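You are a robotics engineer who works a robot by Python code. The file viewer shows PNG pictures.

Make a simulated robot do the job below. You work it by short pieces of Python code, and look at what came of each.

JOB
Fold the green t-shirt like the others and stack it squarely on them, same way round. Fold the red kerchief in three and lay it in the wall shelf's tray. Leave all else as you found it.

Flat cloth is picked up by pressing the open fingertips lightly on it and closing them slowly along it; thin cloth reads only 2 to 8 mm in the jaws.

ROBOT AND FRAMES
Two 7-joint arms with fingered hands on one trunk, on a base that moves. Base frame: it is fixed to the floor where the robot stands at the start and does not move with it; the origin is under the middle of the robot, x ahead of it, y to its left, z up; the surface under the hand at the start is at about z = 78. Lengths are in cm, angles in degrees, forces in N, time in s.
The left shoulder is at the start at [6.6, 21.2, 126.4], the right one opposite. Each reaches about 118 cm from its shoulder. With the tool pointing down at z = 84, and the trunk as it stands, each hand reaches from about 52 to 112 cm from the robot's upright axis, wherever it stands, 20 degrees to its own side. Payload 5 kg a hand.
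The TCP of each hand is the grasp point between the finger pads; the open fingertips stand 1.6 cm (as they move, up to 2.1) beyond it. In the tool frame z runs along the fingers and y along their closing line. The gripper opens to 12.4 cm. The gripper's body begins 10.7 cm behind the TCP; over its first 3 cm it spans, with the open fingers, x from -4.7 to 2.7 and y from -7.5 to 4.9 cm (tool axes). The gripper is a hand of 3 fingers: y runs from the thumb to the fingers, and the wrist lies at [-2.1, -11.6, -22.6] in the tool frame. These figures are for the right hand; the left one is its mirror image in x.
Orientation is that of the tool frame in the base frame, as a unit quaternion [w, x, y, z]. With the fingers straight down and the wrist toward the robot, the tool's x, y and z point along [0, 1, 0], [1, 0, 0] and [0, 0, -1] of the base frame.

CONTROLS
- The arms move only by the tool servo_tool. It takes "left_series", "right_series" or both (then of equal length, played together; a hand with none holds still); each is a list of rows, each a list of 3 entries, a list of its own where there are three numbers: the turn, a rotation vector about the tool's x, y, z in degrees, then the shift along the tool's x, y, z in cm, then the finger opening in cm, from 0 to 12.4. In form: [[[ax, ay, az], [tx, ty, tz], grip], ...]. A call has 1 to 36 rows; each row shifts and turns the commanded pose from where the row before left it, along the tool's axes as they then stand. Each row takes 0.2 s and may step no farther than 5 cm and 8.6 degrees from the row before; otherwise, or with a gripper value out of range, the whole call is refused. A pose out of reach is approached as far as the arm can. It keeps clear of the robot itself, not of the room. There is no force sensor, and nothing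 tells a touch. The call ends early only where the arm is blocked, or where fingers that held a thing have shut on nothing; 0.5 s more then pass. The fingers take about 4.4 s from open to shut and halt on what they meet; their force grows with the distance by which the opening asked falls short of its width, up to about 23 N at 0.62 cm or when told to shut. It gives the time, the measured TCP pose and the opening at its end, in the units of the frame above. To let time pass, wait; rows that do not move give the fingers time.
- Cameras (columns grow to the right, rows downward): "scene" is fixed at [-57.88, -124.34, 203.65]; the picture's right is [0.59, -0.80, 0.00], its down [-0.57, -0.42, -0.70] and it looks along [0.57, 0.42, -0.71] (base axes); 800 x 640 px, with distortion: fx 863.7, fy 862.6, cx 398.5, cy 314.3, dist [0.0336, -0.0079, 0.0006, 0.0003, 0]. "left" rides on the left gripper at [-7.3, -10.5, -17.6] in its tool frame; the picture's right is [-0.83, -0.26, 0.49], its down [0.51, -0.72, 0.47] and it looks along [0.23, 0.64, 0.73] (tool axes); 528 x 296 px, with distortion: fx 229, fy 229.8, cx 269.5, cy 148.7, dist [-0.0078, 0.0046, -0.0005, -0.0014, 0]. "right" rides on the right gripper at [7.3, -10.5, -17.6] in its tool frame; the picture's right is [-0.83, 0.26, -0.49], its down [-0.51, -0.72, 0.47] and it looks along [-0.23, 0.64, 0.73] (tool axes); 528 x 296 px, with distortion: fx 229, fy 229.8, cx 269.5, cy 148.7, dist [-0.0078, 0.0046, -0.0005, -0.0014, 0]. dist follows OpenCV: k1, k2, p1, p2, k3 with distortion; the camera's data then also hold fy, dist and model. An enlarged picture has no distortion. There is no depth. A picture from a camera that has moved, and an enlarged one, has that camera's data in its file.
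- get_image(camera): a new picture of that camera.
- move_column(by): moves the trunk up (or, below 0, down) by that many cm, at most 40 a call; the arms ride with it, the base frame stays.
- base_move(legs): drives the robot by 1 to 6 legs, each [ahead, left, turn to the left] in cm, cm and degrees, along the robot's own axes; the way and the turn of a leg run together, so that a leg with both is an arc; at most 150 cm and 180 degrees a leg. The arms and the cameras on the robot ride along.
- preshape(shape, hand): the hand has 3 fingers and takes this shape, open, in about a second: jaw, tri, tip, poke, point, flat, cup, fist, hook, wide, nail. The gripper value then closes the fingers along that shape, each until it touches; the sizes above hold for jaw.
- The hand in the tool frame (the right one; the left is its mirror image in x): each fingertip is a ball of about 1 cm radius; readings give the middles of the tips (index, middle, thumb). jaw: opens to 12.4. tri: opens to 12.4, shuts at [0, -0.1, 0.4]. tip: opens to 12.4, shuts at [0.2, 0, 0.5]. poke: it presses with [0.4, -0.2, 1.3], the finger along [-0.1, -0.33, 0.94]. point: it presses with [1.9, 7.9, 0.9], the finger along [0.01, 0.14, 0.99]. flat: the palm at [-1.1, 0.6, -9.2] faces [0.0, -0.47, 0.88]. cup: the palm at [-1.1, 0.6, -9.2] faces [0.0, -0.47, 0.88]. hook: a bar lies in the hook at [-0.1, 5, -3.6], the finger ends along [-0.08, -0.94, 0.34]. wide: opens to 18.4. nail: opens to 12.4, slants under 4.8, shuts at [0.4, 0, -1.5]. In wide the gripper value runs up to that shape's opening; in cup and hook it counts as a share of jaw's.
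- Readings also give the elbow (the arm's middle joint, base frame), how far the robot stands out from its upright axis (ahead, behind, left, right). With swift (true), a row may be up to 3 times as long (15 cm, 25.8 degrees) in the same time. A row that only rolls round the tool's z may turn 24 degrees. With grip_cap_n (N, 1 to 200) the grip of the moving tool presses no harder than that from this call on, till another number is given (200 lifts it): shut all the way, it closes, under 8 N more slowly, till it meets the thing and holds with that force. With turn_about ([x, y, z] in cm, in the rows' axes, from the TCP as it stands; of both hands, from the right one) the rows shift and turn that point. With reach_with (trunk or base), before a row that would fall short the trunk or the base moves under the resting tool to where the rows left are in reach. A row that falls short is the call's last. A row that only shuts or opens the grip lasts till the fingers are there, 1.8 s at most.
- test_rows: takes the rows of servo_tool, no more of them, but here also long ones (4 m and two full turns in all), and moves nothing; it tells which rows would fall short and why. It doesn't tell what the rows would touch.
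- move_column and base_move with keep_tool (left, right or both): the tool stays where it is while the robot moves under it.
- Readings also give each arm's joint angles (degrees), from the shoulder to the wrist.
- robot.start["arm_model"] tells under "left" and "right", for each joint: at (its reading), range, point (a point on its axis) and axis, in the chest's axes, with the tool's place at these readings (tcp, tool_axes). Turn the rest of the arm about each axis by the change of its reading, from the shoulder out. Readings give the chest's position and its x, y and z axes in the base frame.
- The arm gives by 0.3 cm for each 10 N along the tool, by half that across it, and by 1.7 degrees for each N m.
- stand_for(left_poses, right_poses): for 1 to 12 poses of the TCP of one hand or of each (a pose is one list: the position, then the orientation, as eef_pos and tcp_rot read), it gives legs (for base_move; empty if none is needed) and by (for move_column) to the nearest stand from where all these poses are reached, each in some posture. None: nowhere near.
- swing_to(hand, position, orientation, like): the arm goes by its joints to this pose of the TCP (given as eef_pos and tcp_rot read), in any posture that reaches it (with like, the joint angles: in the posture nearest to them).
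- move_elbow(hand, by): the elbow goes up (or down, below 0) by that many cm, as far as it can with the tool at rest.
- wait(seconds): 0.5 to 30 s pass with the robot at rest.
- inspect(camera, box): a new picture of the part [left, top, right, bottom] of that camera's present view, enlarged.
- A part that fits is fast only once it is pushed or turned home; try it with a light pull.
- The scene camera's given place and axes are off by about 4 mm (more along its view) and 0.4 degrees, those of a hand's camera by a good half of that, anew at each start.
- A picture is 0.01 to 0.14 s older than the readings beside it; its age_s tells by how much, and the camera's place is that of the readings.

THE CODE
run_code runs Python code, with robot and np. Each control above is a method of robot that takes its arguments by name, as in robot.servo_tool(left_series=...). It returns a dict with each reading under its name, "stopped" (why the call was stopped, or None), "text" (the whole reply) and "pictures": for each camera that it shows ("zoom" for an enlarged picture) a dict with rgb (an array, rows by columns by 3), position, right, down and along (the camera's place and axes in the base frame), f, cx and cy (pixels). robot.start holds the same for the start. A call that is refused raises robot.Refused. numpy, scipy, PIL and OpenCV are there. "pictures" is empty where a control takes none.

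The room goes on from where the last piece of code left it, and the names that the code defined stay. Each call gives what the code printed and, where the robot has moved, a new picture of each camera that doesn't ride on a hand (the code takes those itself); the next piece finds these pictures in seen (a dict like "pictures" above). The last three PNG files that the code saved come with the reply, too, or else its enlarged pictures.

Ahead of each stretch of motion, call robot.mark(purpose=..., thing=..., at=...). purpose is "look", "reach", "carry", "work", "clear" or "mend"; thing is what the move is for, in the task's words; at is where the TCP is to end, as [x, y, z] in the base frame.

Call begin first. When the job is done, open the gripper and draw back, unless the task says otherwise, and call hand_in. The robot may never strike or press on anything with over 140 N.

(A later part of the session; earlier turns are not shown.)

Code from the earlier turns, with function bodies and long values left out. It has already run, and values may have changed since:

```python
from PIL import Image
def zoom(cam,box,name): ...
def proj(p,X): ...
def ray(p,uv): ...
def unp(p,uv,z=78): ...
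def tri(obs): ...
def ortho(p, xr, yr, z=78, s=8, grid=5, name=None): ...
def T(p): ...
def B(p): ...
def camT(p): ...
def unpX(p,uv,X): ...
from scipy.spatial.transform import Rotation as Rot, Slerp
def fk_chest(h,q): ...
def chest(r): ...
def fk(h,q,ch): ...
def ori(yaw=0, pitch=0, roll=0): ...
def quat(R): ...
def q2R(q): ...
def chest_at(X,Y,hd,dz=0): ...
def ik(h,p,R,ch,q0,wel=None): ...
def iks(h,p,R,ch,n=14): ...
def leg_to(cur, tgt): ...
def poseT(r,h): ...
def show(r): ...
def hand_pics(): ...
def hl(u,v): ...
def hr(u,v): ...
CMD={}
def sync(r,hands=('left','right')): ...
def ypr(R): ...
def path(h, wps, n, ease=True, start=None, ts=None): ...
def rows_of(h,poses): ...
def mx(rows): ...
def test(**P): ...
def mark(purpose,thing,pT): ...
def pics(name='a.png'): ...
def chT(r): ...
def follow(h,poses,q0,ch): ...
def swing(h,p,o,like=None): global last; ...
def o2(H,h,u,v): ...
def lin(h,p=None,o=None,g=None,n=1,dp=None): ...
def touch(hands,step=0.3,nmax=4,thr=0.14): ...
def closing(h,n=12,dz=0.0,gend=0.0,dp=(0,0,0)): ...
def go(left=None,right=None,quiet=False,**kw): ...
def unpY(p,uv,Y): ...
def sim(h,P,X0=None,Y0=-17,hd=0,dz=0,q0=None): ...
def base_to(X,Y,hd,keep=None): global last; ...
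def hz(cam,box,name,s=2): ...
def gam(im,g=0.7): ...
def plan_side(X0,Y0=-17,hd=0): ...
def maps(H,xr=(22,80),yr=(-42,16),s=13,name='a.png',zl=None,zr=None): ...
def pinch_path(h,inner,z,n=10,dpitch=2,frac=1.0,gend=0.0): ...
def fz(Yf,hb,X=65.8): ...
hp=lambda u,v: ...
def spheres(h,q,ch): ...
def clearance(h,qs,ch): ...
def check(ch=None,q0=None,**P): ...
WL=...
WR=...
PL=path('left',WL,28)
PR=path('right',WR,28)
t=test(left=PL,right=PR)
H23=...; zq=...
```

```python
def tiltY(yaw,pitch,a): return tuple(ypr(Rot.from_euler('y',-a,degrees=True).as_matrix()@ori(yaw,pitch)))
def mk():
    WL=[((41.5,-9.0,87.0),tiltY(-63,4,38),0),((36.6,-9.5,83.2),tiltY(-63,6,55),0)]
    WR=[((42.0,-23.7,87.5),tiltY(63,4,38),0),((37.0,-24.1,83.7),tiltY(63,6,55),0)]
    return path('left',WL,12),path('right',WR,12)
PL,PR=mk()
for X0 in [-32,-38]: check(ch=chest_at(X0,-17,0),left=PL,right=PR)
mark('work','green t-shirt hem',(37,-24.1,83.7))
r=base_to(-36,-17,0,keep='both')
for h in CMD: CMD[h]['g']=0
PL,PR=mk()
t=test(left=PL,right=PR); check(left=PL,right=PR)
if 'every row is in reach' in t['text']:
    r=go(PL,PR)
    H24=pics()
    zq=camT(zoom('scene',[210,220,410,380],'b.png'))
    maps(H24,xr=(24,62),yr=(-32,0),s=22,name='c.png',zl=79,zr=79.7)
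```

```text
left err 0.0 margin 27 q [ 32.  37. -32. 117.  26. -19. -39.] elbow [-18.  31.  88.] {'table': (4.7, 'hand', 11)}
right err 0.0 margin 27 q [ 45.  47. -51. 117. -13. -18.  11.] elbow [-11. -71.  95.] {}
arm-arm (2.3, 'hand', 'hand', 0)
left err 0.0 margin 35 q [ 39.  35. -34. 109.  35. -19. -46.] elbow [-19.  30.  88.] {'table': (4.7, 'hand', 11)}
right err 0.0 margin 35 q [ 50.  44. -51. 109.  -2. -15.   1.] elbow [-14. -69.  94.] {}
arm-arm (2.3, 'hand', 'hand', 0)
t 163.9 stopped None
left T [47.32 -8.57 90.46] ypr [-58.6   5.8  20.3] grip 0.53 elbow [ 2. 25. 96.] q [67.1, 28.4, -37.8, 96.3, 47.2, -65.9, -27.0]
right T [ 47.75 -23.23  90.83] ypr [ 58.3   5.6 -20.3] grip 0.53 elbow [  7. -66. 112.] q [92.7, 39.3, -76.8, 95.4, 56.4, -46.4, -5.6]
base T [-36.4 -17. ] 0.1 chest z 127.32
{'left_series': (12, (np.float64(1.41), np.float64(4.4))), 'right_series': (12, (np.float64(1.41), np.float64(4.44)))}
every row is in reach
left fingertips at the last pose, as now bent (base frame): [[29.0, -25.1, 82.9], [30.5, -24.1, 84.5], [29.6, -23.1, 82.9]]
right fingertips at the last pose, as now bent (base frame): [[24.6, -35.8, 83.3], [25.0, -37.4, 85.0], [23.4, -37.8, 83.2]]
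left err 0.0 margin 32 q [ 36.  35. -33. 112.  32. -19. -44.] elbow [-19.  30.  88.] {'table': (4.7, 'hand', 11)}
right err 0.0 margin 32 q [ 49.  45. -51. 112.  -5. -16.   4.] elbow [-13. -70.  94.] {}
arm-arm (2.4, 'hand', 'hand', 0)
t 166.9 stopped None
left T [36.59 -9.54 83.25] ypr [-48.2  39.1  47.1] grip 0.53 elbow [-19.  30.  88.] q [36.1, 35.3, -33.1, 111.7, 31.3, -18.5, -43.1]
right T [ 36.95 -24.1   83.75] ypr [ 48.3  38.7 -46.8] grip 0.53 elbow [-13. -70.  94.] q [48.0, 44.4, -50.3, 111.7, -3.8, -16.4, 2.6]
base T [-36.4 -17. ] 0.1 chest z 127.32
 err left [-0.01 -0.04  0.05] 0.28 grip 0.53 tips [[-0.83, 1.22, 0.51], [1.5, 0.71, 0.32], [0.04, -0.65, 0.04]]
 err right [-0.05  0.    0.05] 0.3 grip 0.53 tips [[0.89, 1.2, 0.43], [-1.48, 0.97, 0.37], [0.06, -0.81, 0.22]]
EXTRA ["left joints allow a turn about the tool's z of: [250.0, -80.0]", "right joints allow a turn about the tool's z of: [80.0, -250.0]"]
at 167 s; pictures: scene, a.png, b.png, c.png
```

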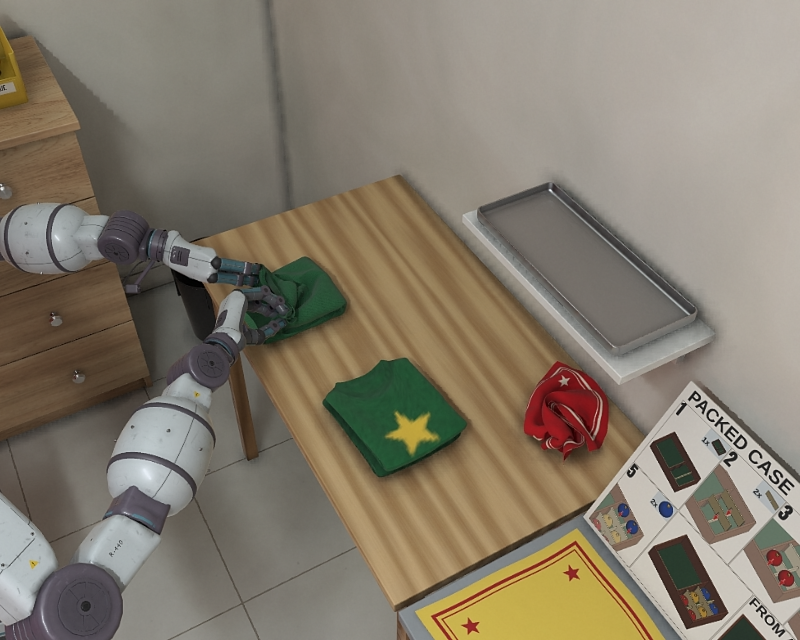

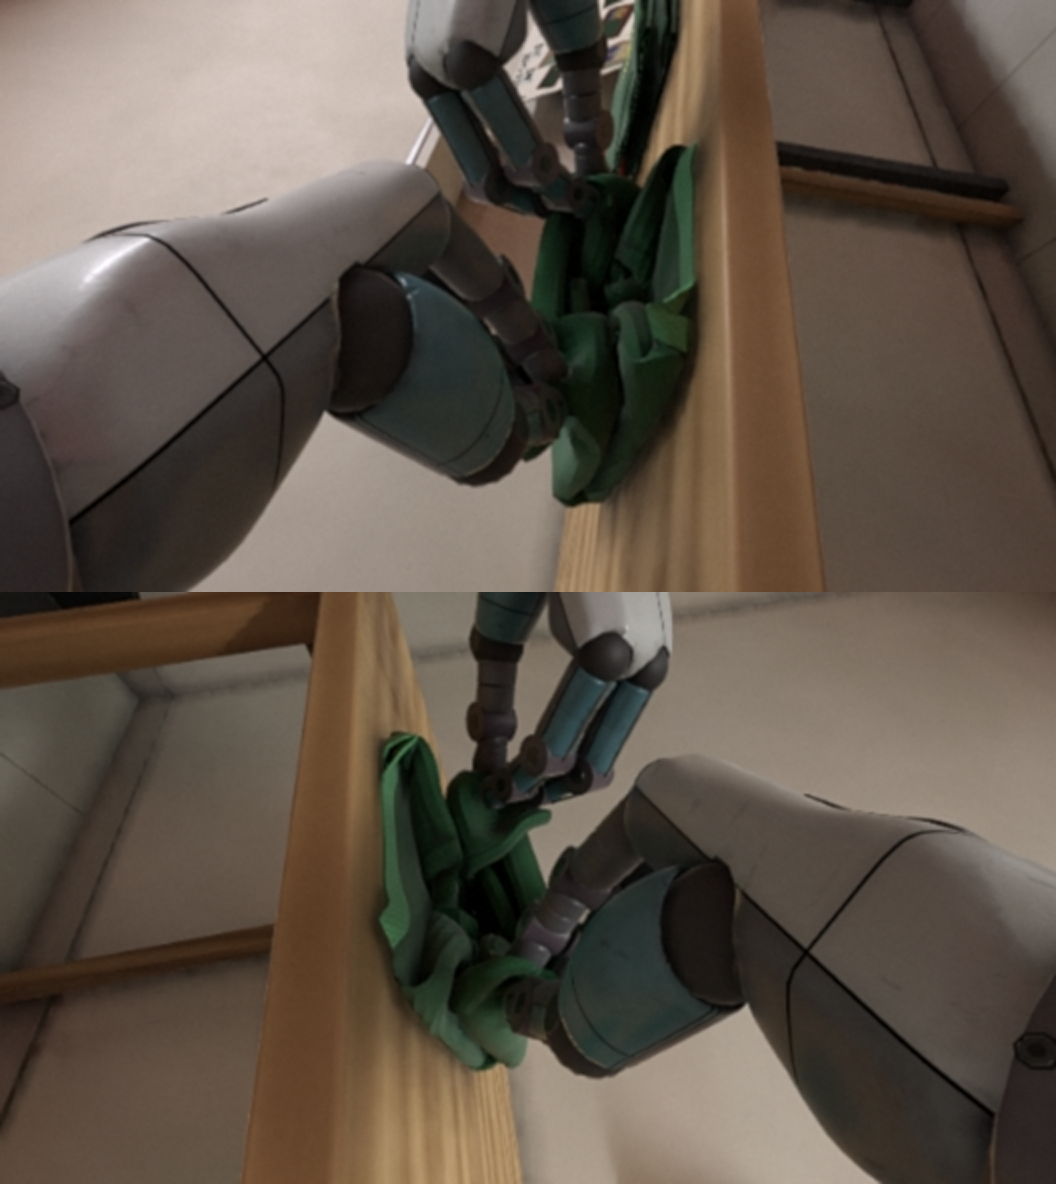

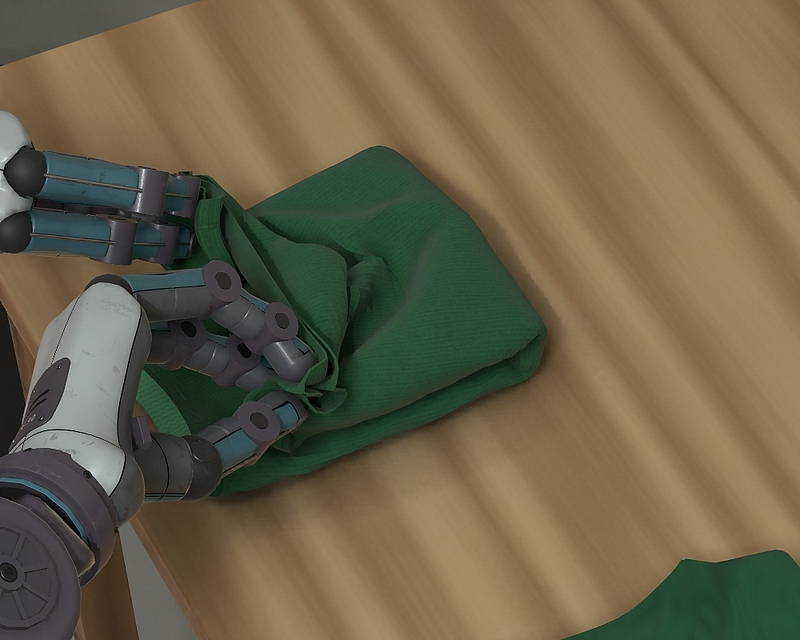

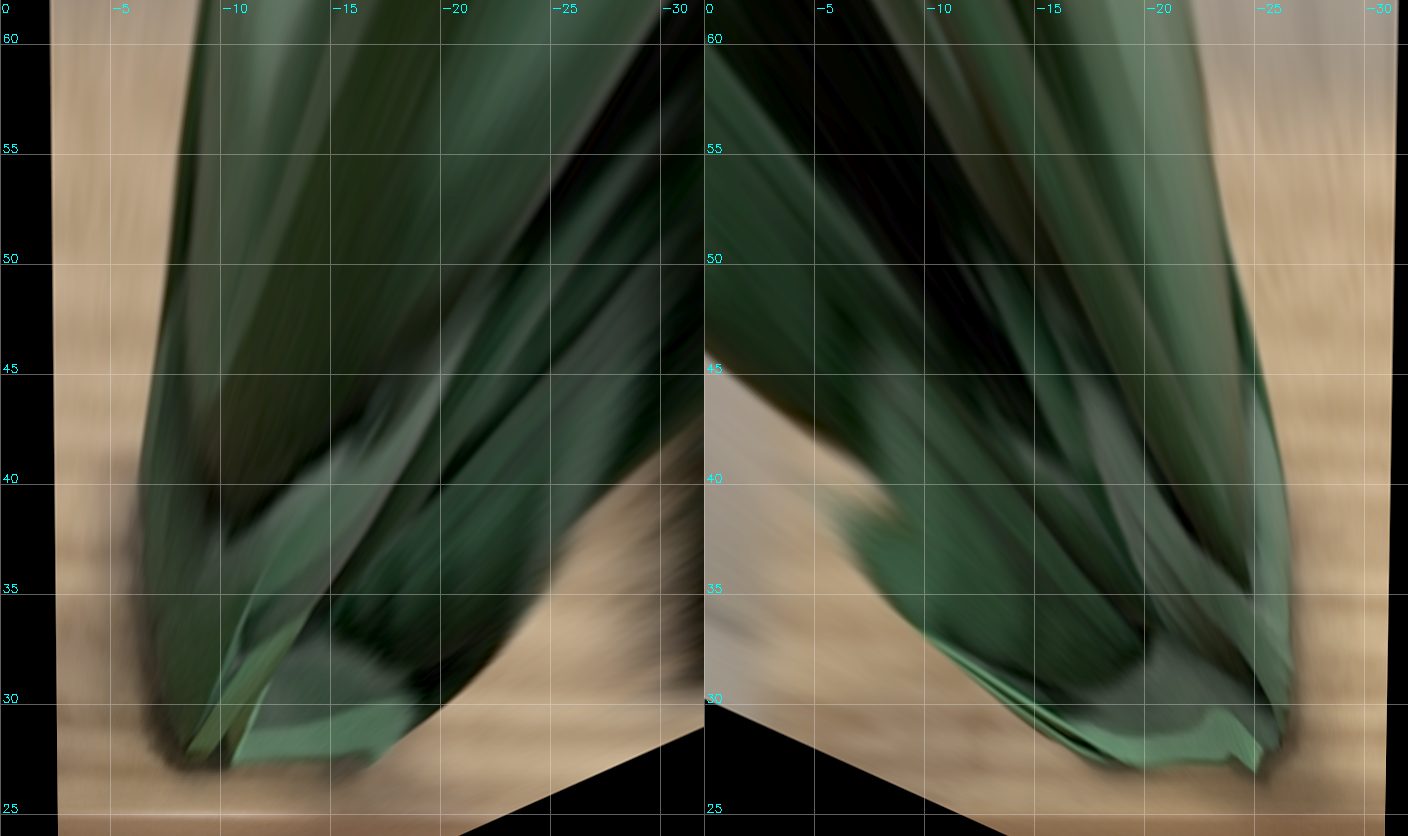

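```python
print(unp(zq,(378,148),80),unp(zq,(545,335),80),unp(zq,(535,375),78.3))
Image.fromarray(gam(ortho(zq,(24,62),(-32,2),z=80,s=24))).save('c.png')
zoom('scene',[240,245,360,341],'a.png');
```

```text
[49.00822084 -5.56813978 80.        ] [ 50.37671854 -22.77865847  80.        ] [ 49.33091601 -23.5530983   78.3       ]
at 167 s; pictures: c.png, a.png
```

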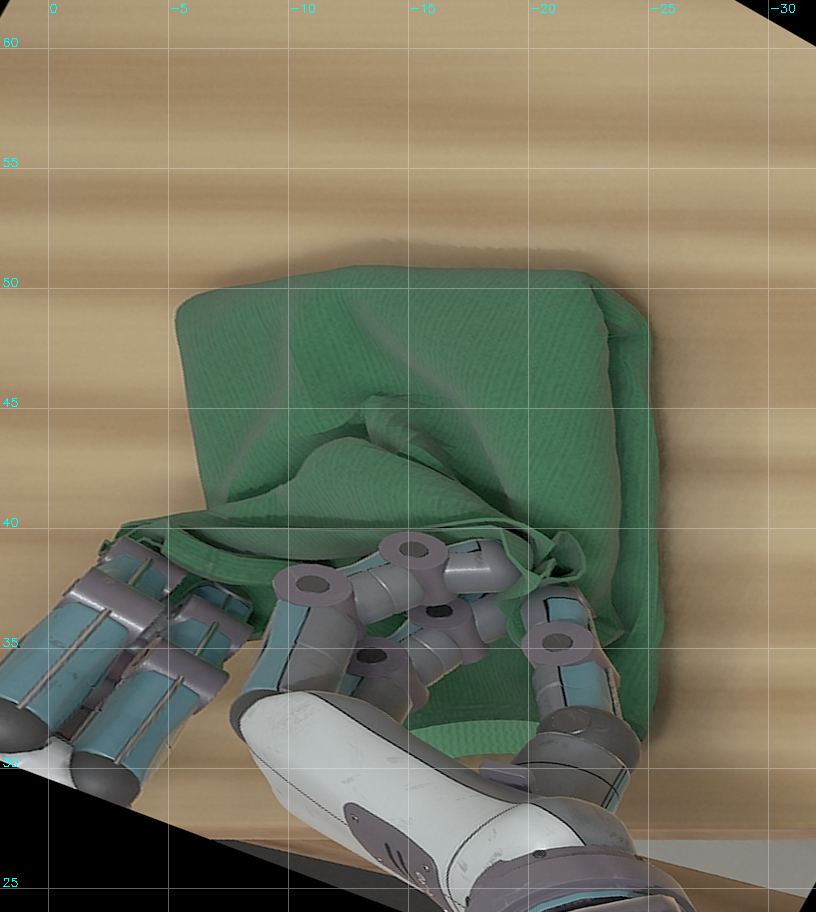

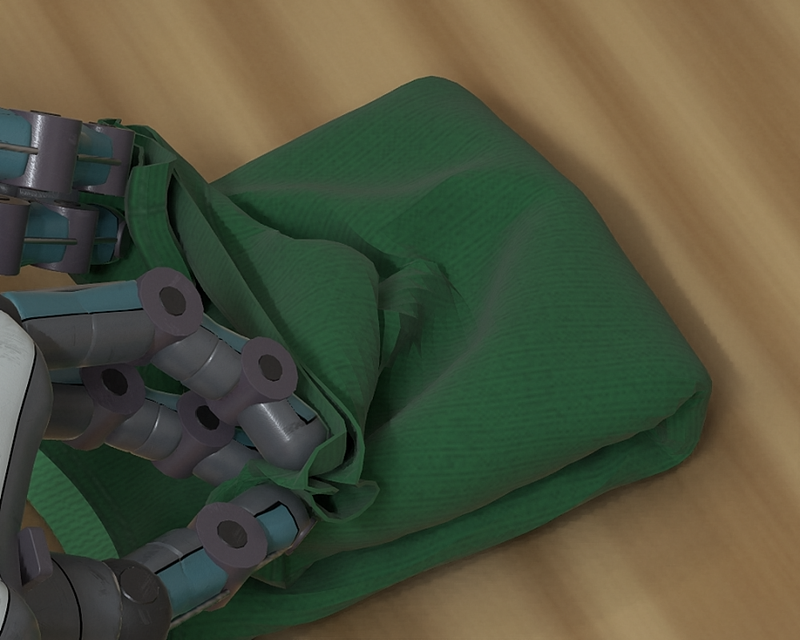

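```python
PL=path('left',[((34.2,-8.9,82.3),tiltY(-63,6,68),0)],7); PR=path('right',[((34.6,-24.7,82.8),tiltY(63,6,68),0)],7)
t=test(left=PL,right=PR); check(left=PL,right=PR)
r=go(PL,PR)
H24=pics()
zq=camT(zoom('scene',[230,245,360,349],'b.png'))
```

```text
{'left_series': (7, (np.float64(0.49), np.float64(2.44))), 'right_series': (7, (np.float64(0.49), np.float64(2.44)))}
every row is in reach
left fingertips at the last pose, as now bent (base frame): [[27.1, -23.6, 82.0], [28.3, -22.5, 83.8], [27.7, -21.7, 82.0]]
right fingertips at the last pose, as now bent (base frame): [[22.2, -35.4, 82.5], [22.3, -36.9, 84.4], [21.2, -37.3, 82.3]]
left err 0.0 margin 32 q [ 29.  35. -32. 111.  25.  -3. -49.] elbow [-23.  30.  87.] {'table': (2.5, 'hand', 6)}
right err 0.0 margin 32 q [ 32.  37. -35. 111. -20.  -4.  -3.] elbow [-22. -65.  87.] {'table': (2.9, 'hand', 6)}
arm-arm (4.5, 'hand', 'hand', 0)
t 168.9 stopped None
left T [34.13 -8.85 82.33] ypr [-36.2  54.3  55.8] grip 0.53 elbow [-23.  30.  86.] q [29.3, 35.0, -32.2, 110.6, 24.6, -2.8, -48.6]
right T [ 34.58 -24.74  82.81] ypr [ 35.8  54.5 -55.8] grip 0.53 elbow [-22. -65.  87.] q [31.5, 36.3, -35.1, 110.6, -19.4, -3.6, -3.3]
base T [-36.4 -17. ] 0.1 chest z 127.31
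 err left [-0.07  0.05  0.03] 0.17 grip 0.53 tips [[-0.83, 1.22, 0.51], [1.5, 0.71, 0.32], [0.04, -0.65, 0.04]]
 err right [-0.02 -0.04  0.01] 0.4 grip 0.53 tips [[0.89, 1.2, 0.43], [-1.48, 0.97, 0.37], [0.06, -0.81, 0.22]]
EXTRA ["left joints allow a turn about the tool's z of: [220.0, -80.0]", "right joints allow a turn about the tool's z of: [70.0, -220.0]"]
at 169 s; pictures: scene, a.png, b.png
```

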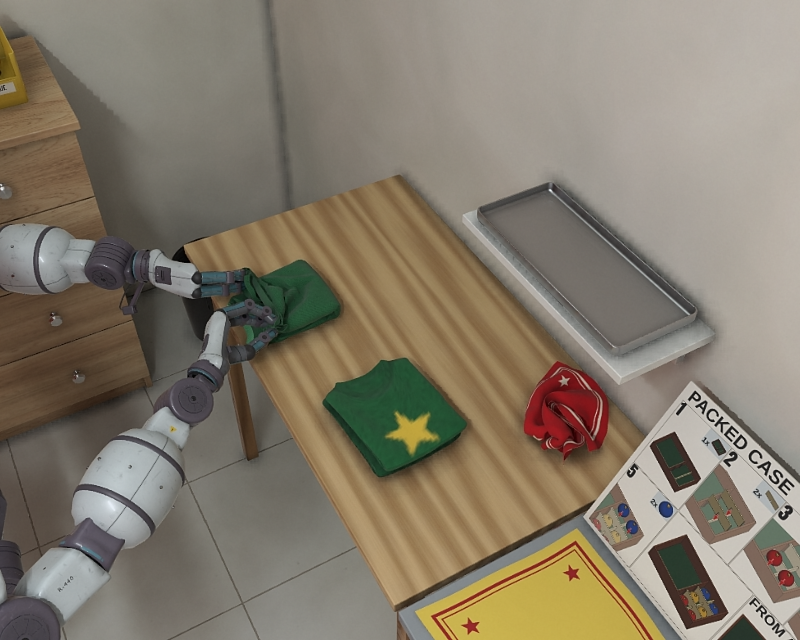

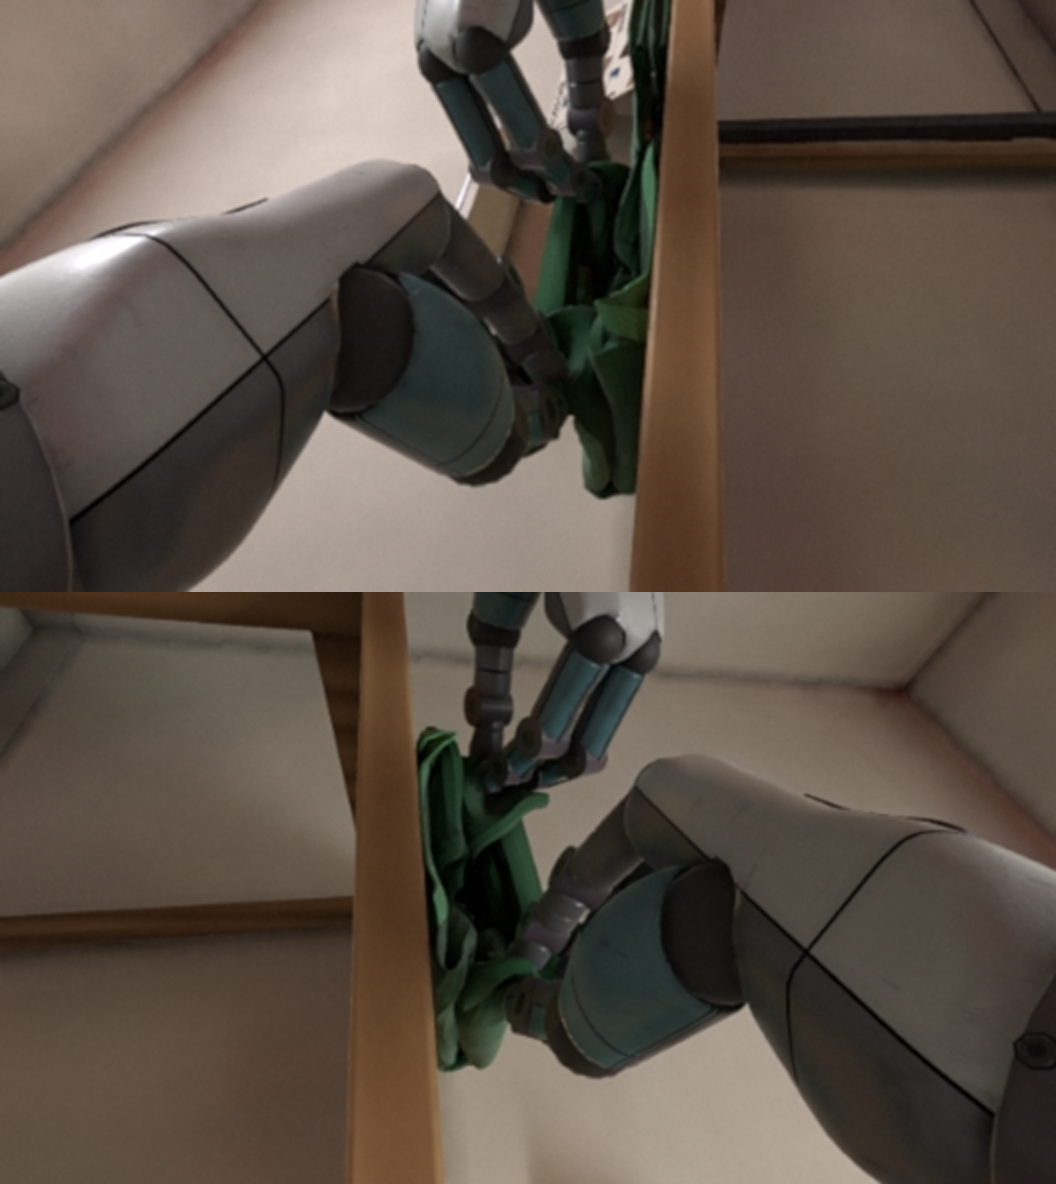

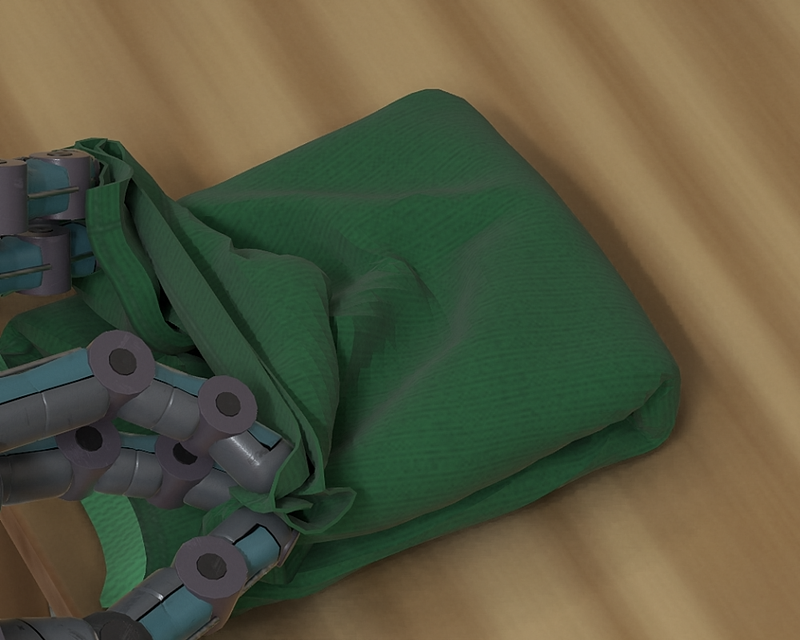

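```python
mark('mend','green t-shirt hem',(38,-24.7,83.3))
WL=[((42,-8.3,88.5),tiltY(-65,6,68),0),((52.5,-7.4,94),tiltY(-68,6,68),0)]
WR=[((42.4,-24.3,89),tiltY(65,6,68),0),((52.9,-23.6,94.5),tiltY(68,6,68),0)]
PL=path('left',WL,12); PR=path('right',WR,12)
t=test(left=PL,right=PR); check(left=PL,right=PR)
r=go(PL,PR)
H24=pics()
zq=camT(zoom('scene',[230,200,410,344],'b.png'))
```

```text
{'left_series': (12, (np.float64(2.36), np.float64(0.56))), 'right_series': (12, (np.float64(2.36), np.float64(0.56)))}
every row is in reach
left fingertips at the last pose, as now bent (base frame): [[44.4, -29.8, 93.6], [45.5, -28.8, 95.5], [45.1, -27.9, 93.8]]
right fingertips at the last pose, as now bent (base frame): [[39.3, -41.9, 94.1], [39.5, -43.2, 96.1], [38.3, -43.9, 94.1]]
left err 0.0 margin 34 q [ 64.  40. -51.  96.  38.  -6. -44.] elbow [-4. 33. 98.] {'table': (3.2, 'hand', 0)}
right err 0.0 margin 34 q [ 70.  40. -59.  96.  -4.  -7.   2.] elbow [ -1. -67. 100.] {'table': (3.7, 'hand', 0)}
arm-arm (5.5, 'hand', 'hand', 0)
t 171.9 stopped None
left T [52.41 -7.36 94.09] ypr [-42.7  49.   58.9] grip 0.53 elbow [-4. 33. 98.] q [64.0, 40.7, -51.1, 96.0, 36.9, -6.0, -41.9]
right T [ 52.79 -23.64  94.53] ypr [ 42.2  49.2 -59.2] grip 0.53 elbow [ -1. -67. 100.] q [69.1, 40.0, -58.2, 95.9, -3.6, -7.6, 1.0]
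base T [-36.4 -17. ] 0.1 chest z 127.31
 err left [-0.09  0.04  0.09] 0.43 grip 0.53 tips [[-0.83, 1.22, 0.51], [1.5, 0.71, 0.32], [0.04, -0.65, 0.04]]
 err right [-0.11 -0.04  0.03] 0.39 grip 0.53 tips [[0.89, 1.2, 0.43], [-1.48, 0.97, 0.37], [0.06, -0.81, 0.22]]
EXTRA ["left joints allow a turn about the tool's z of: [240.0, -90.0]", "right joints allow a turn about the tool's z of: [80.0, -70.0]"]
at 172 s; pictures: scene, a.png, b.png
```

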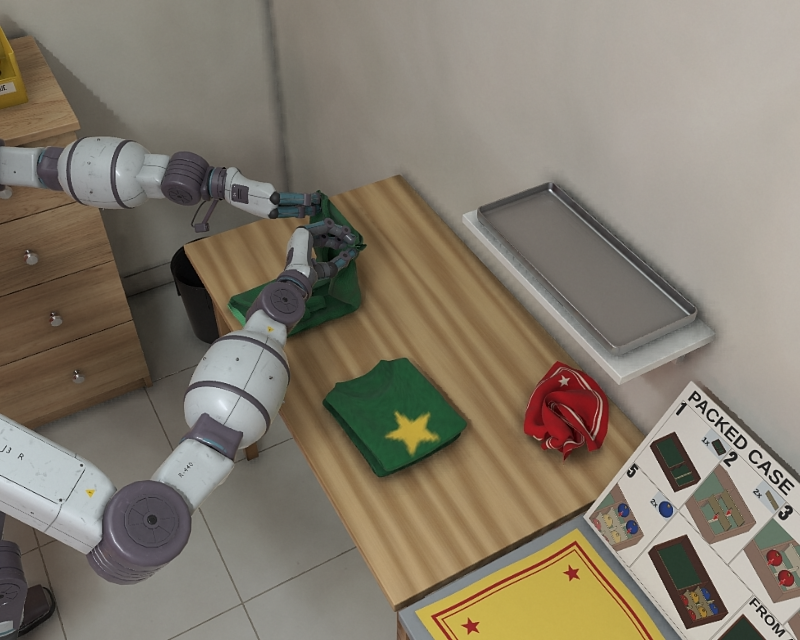

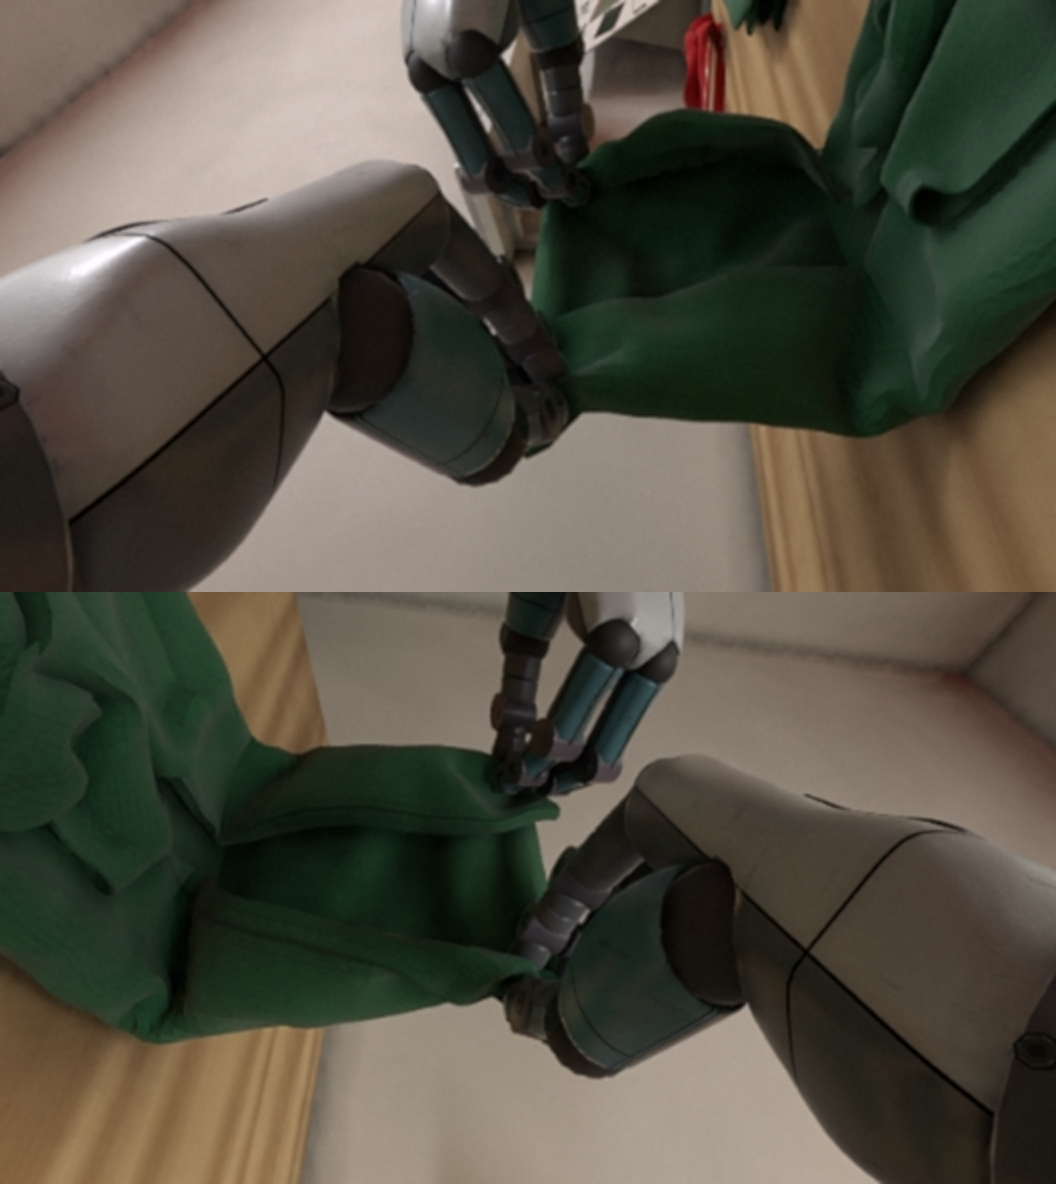

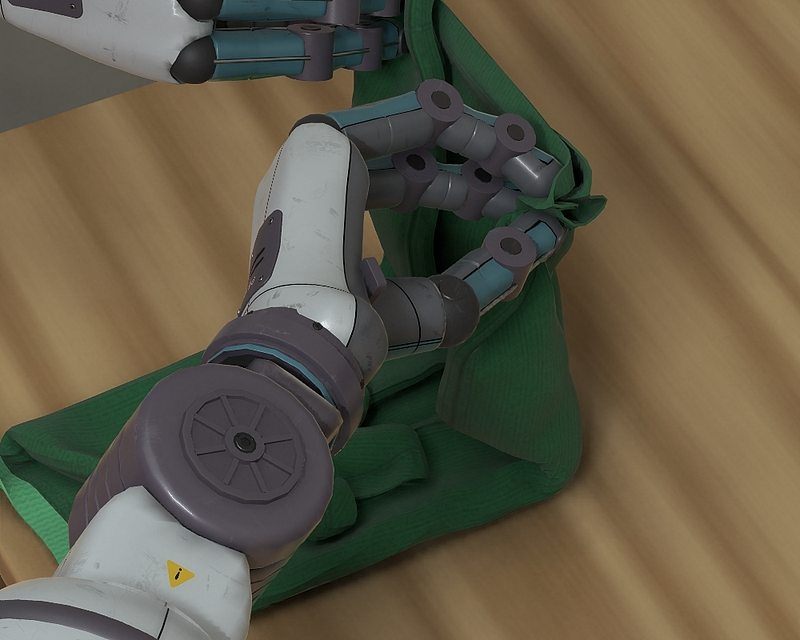

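```python
mark('work','green t-shirt hem',(38.4,-24.6,83.6))
WL=[((46.5,-7.9,91.5),tiltY(-68,6,72),0),((41,-8.4,86.8),tiltY(-68,6,74),0),((38,-8.7,83.3),tiltY(-68,6,75),0)]
WR=[((46.9,-24.1,92),tiltY(68,6,72),0),((41.4,-24.5,87.3),tiltY(68,6,74),0),((38.4,-24.7,83.8),tiltY(68,6,75),0)]
PL=path('left',WL,14); PR=path('right',WR,14)
t=test(left=PL,right=PR); check(left=PL,right=PR)
r=go(PL,PR)
H24=pics()
zq=camT(zoom('scene',[230,240,370,352],'b.png'))
Image.fromarray(gam(ortho(zq,(24,62),(-32,2),z=80,s=24))).save('c.png')
```

```text
{'left_series': (14, (np.float64(1.74), np.float64(0.85))), 'right_series': (14, (np.float64(1.74), np.float64(0.85)))}
every row is in reach
left fingertips at the last pose, as now bent (base frame): [[30.7, -25.0, 83.0], [31.6, -24.0, 84.9], [31.3, -23.1, 83.1]]
right fingertips at the last pose, as now bent (base frame): [[25.7, -37.0, 83.4], [25.6, -38.2, 85.5], [24.7, -38.9, 83.4]]
left err 0.0 margin 38 q [ 36.  37. -37. 105.  23.   3. -51.] elbow [-19.  31.  88.] {'table': (3.1, 'hand', 13)}
right err 0.0 margin 38 q [ 36.  35. -36. 105. -20.   2.  -9.] elbow [-19. -64.  87.] {'table': (3.6, 'hand', 13)}
arm-arm (5.4, 'hand', 'hand', 13)
t 175.8 stopped None
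left T [37.93 -8.73 83.3 ] ypr [-32.6  60.4  63.5] grip 0.53 elbow [-19.  31.  88.] q [35.6, 36.5, -36.8, 105.5, 21.3, 2.4, -49.6]
right T [ 38.37 -24.71  83.81] ypr [ 32.9  60.1 -63.5] grip 0.53 elbow [-19. -64.  87.] q [35.7, 35.1, -35.9, 105.5, -19.8, 1.5, -9.1]
base T [-36.4 -17. ] 0.1 chest z 127.31
 err left [-0.07 -0.03  0.  ] 0.16 grip 0.53 tips [[-0.83, 1.22, 0.51], [1.5, 0.71, 0.32], [0.04, -0.65, 0.04]]
 err right [-0.03 -0.01  0.01] 0.17 grip 0.53 tips [[0.89, 1.2, 0.43], [-1.48, 0.97, 0.37], [0.06, -0.81, 0.22]]
EXTRA ["left joints allow a turn about the tool's z of: [220.0, -240.0]", "right joints allow a turn about the tool's z of: [240.0, -220.0]"]
at 176 s; pictures: scene, a.png, b.png, c.png
```

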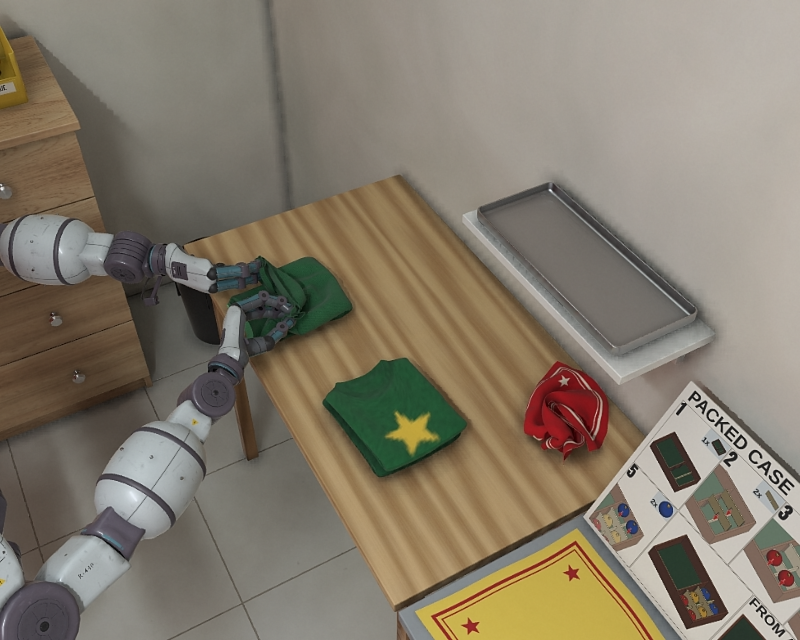

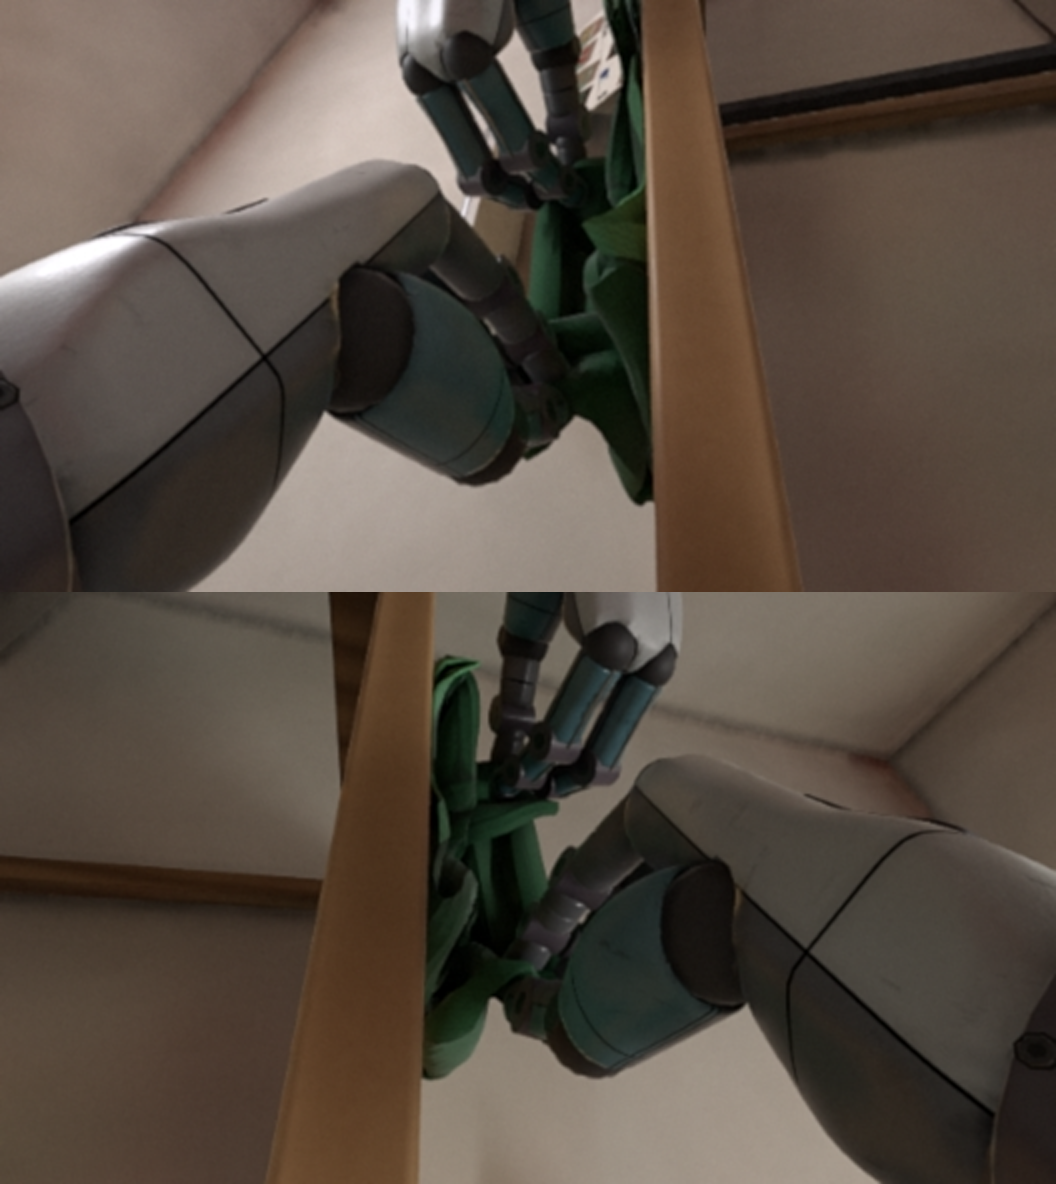

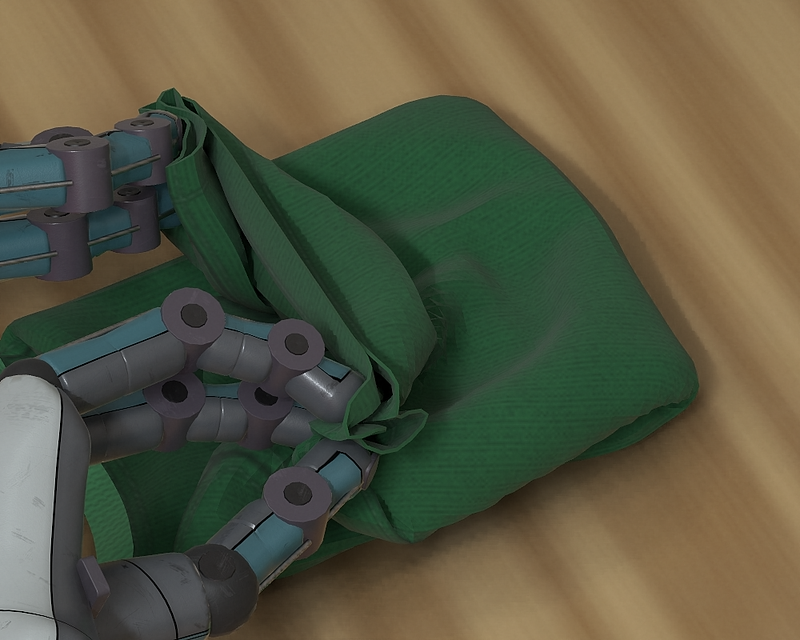

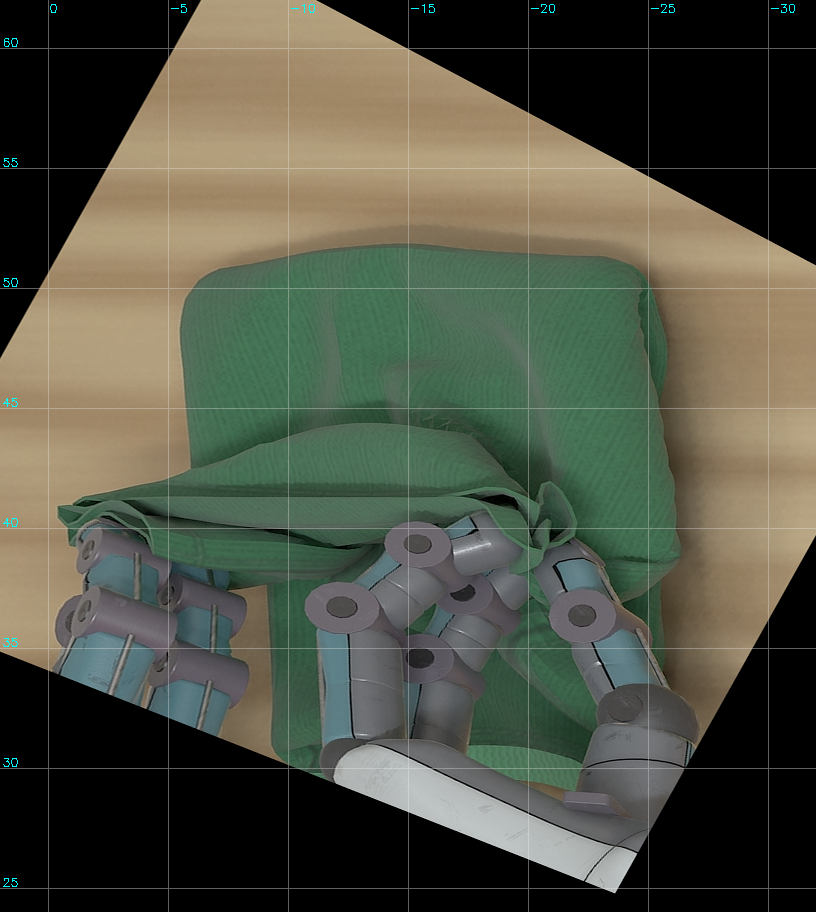

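```python
mark('clear','green t-shirt hem',(27,-26,85))
WL=[((36.2,-9.0,82.2),tiltY(-68,6,75),0),((35.6,-8.8,82.5),tiltY(-68,6,73),2.6),((27,-7,85),tiltY(-58,6,62),4)]
WR=[((36.6,-24.4,82.7),tiltY(68,6,75),0),((36.0,-24.6,83.0),tiltY(68,6,73),2.6),((27,-26.4,85.5),tiltY(58,6,62),4)]
PL=path('left',WL,20,ts=[.25,.6,1],ease=False); PR=path('right',WR,20,ts=[.25,.6,1],ease=False)
t=test(left=PL,right=PR); check(left=PL,right=PR)
r=go(PL,PR)
H25=pics()
zq=camT(zoom('scene',[220,240,370,360],'b.png'))
Image.fromarray(gam(ortho(zq,(24,62),(-32,2),z=80,s=24))).save('c.png')
```

```text
{'left_series': (20, (np.float64(1.67), np.float64(2.68))), 'right_series': (20, (np.float64(1.75), np.float64(2.68)))}
every row is in reach
left fingertips at the last pose, as now bent (base frame): [[21.4, -19.0, 84.8], [22.7, -17.7, 86.4], [21.9, -17.0, 84.7]]
right fingertips at the last pose, as now bent (base frame): [[14.6, -33.8, 85.3], [14.8, -35.5, 87.0], [13.5, -35.7, 84.9]]
left err 0.0 margin 21 q [ 18.  35. -23. 123.  25. -10. -44.] elbow [-31.  31.  86.] {'table': (2.0, 'hand', 5)}
right err 0.0 margin 21 q [ 23.  41. -31. 123. -14. -11.  -2.] elbow [-28. -68.  89.] {'table': (2.5, 'hand', 5)}
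arm-arm (4.8, 'hand', 'hand', 5)
t 180.4 stopped None
left T [26.95 -7.01 84.97] ypr [-37.1  50.9  48.3] grip 4.02 elbow [-31.  30.  86.] q [17.6, 34.6, -22.7, 122.5, 28.9, -10.3, -48.7]
right T [ 26.97 -26.38  85.46] ypr [ 36.7  51.  -48.3] grip 3.86 elbow [-28. -68.  89.] q [22.7, 41.1, -31.1, 123.1, -17.2, -10.8, 1.5]
base T [-36.4 -17. ] 0.1 chest z 127.37
 err left [-0.05 -0.01 -0.03] 0.27 grip 4.02 tips [[-0.85, 3.01, 0.48], [1.62, 2.98, 0.5], [0.0, -3.13, 0.35]]
 err right [-0.03  0.02 -0.04] 0.26 grip 3.86 tips [[0.82, 2.93, 0.53], [-1.57, 3.03, 0.47], [-0.07, -2.97, 0.25]]
EXTRA ["left joints allow a turn about the tool's z of: [220.0, -50.0]", "right joints allow a turn about the tool's z of: [50.0, -220.0]"]
at 181 s; pictures: scene, a.png, b.png, c.png
```

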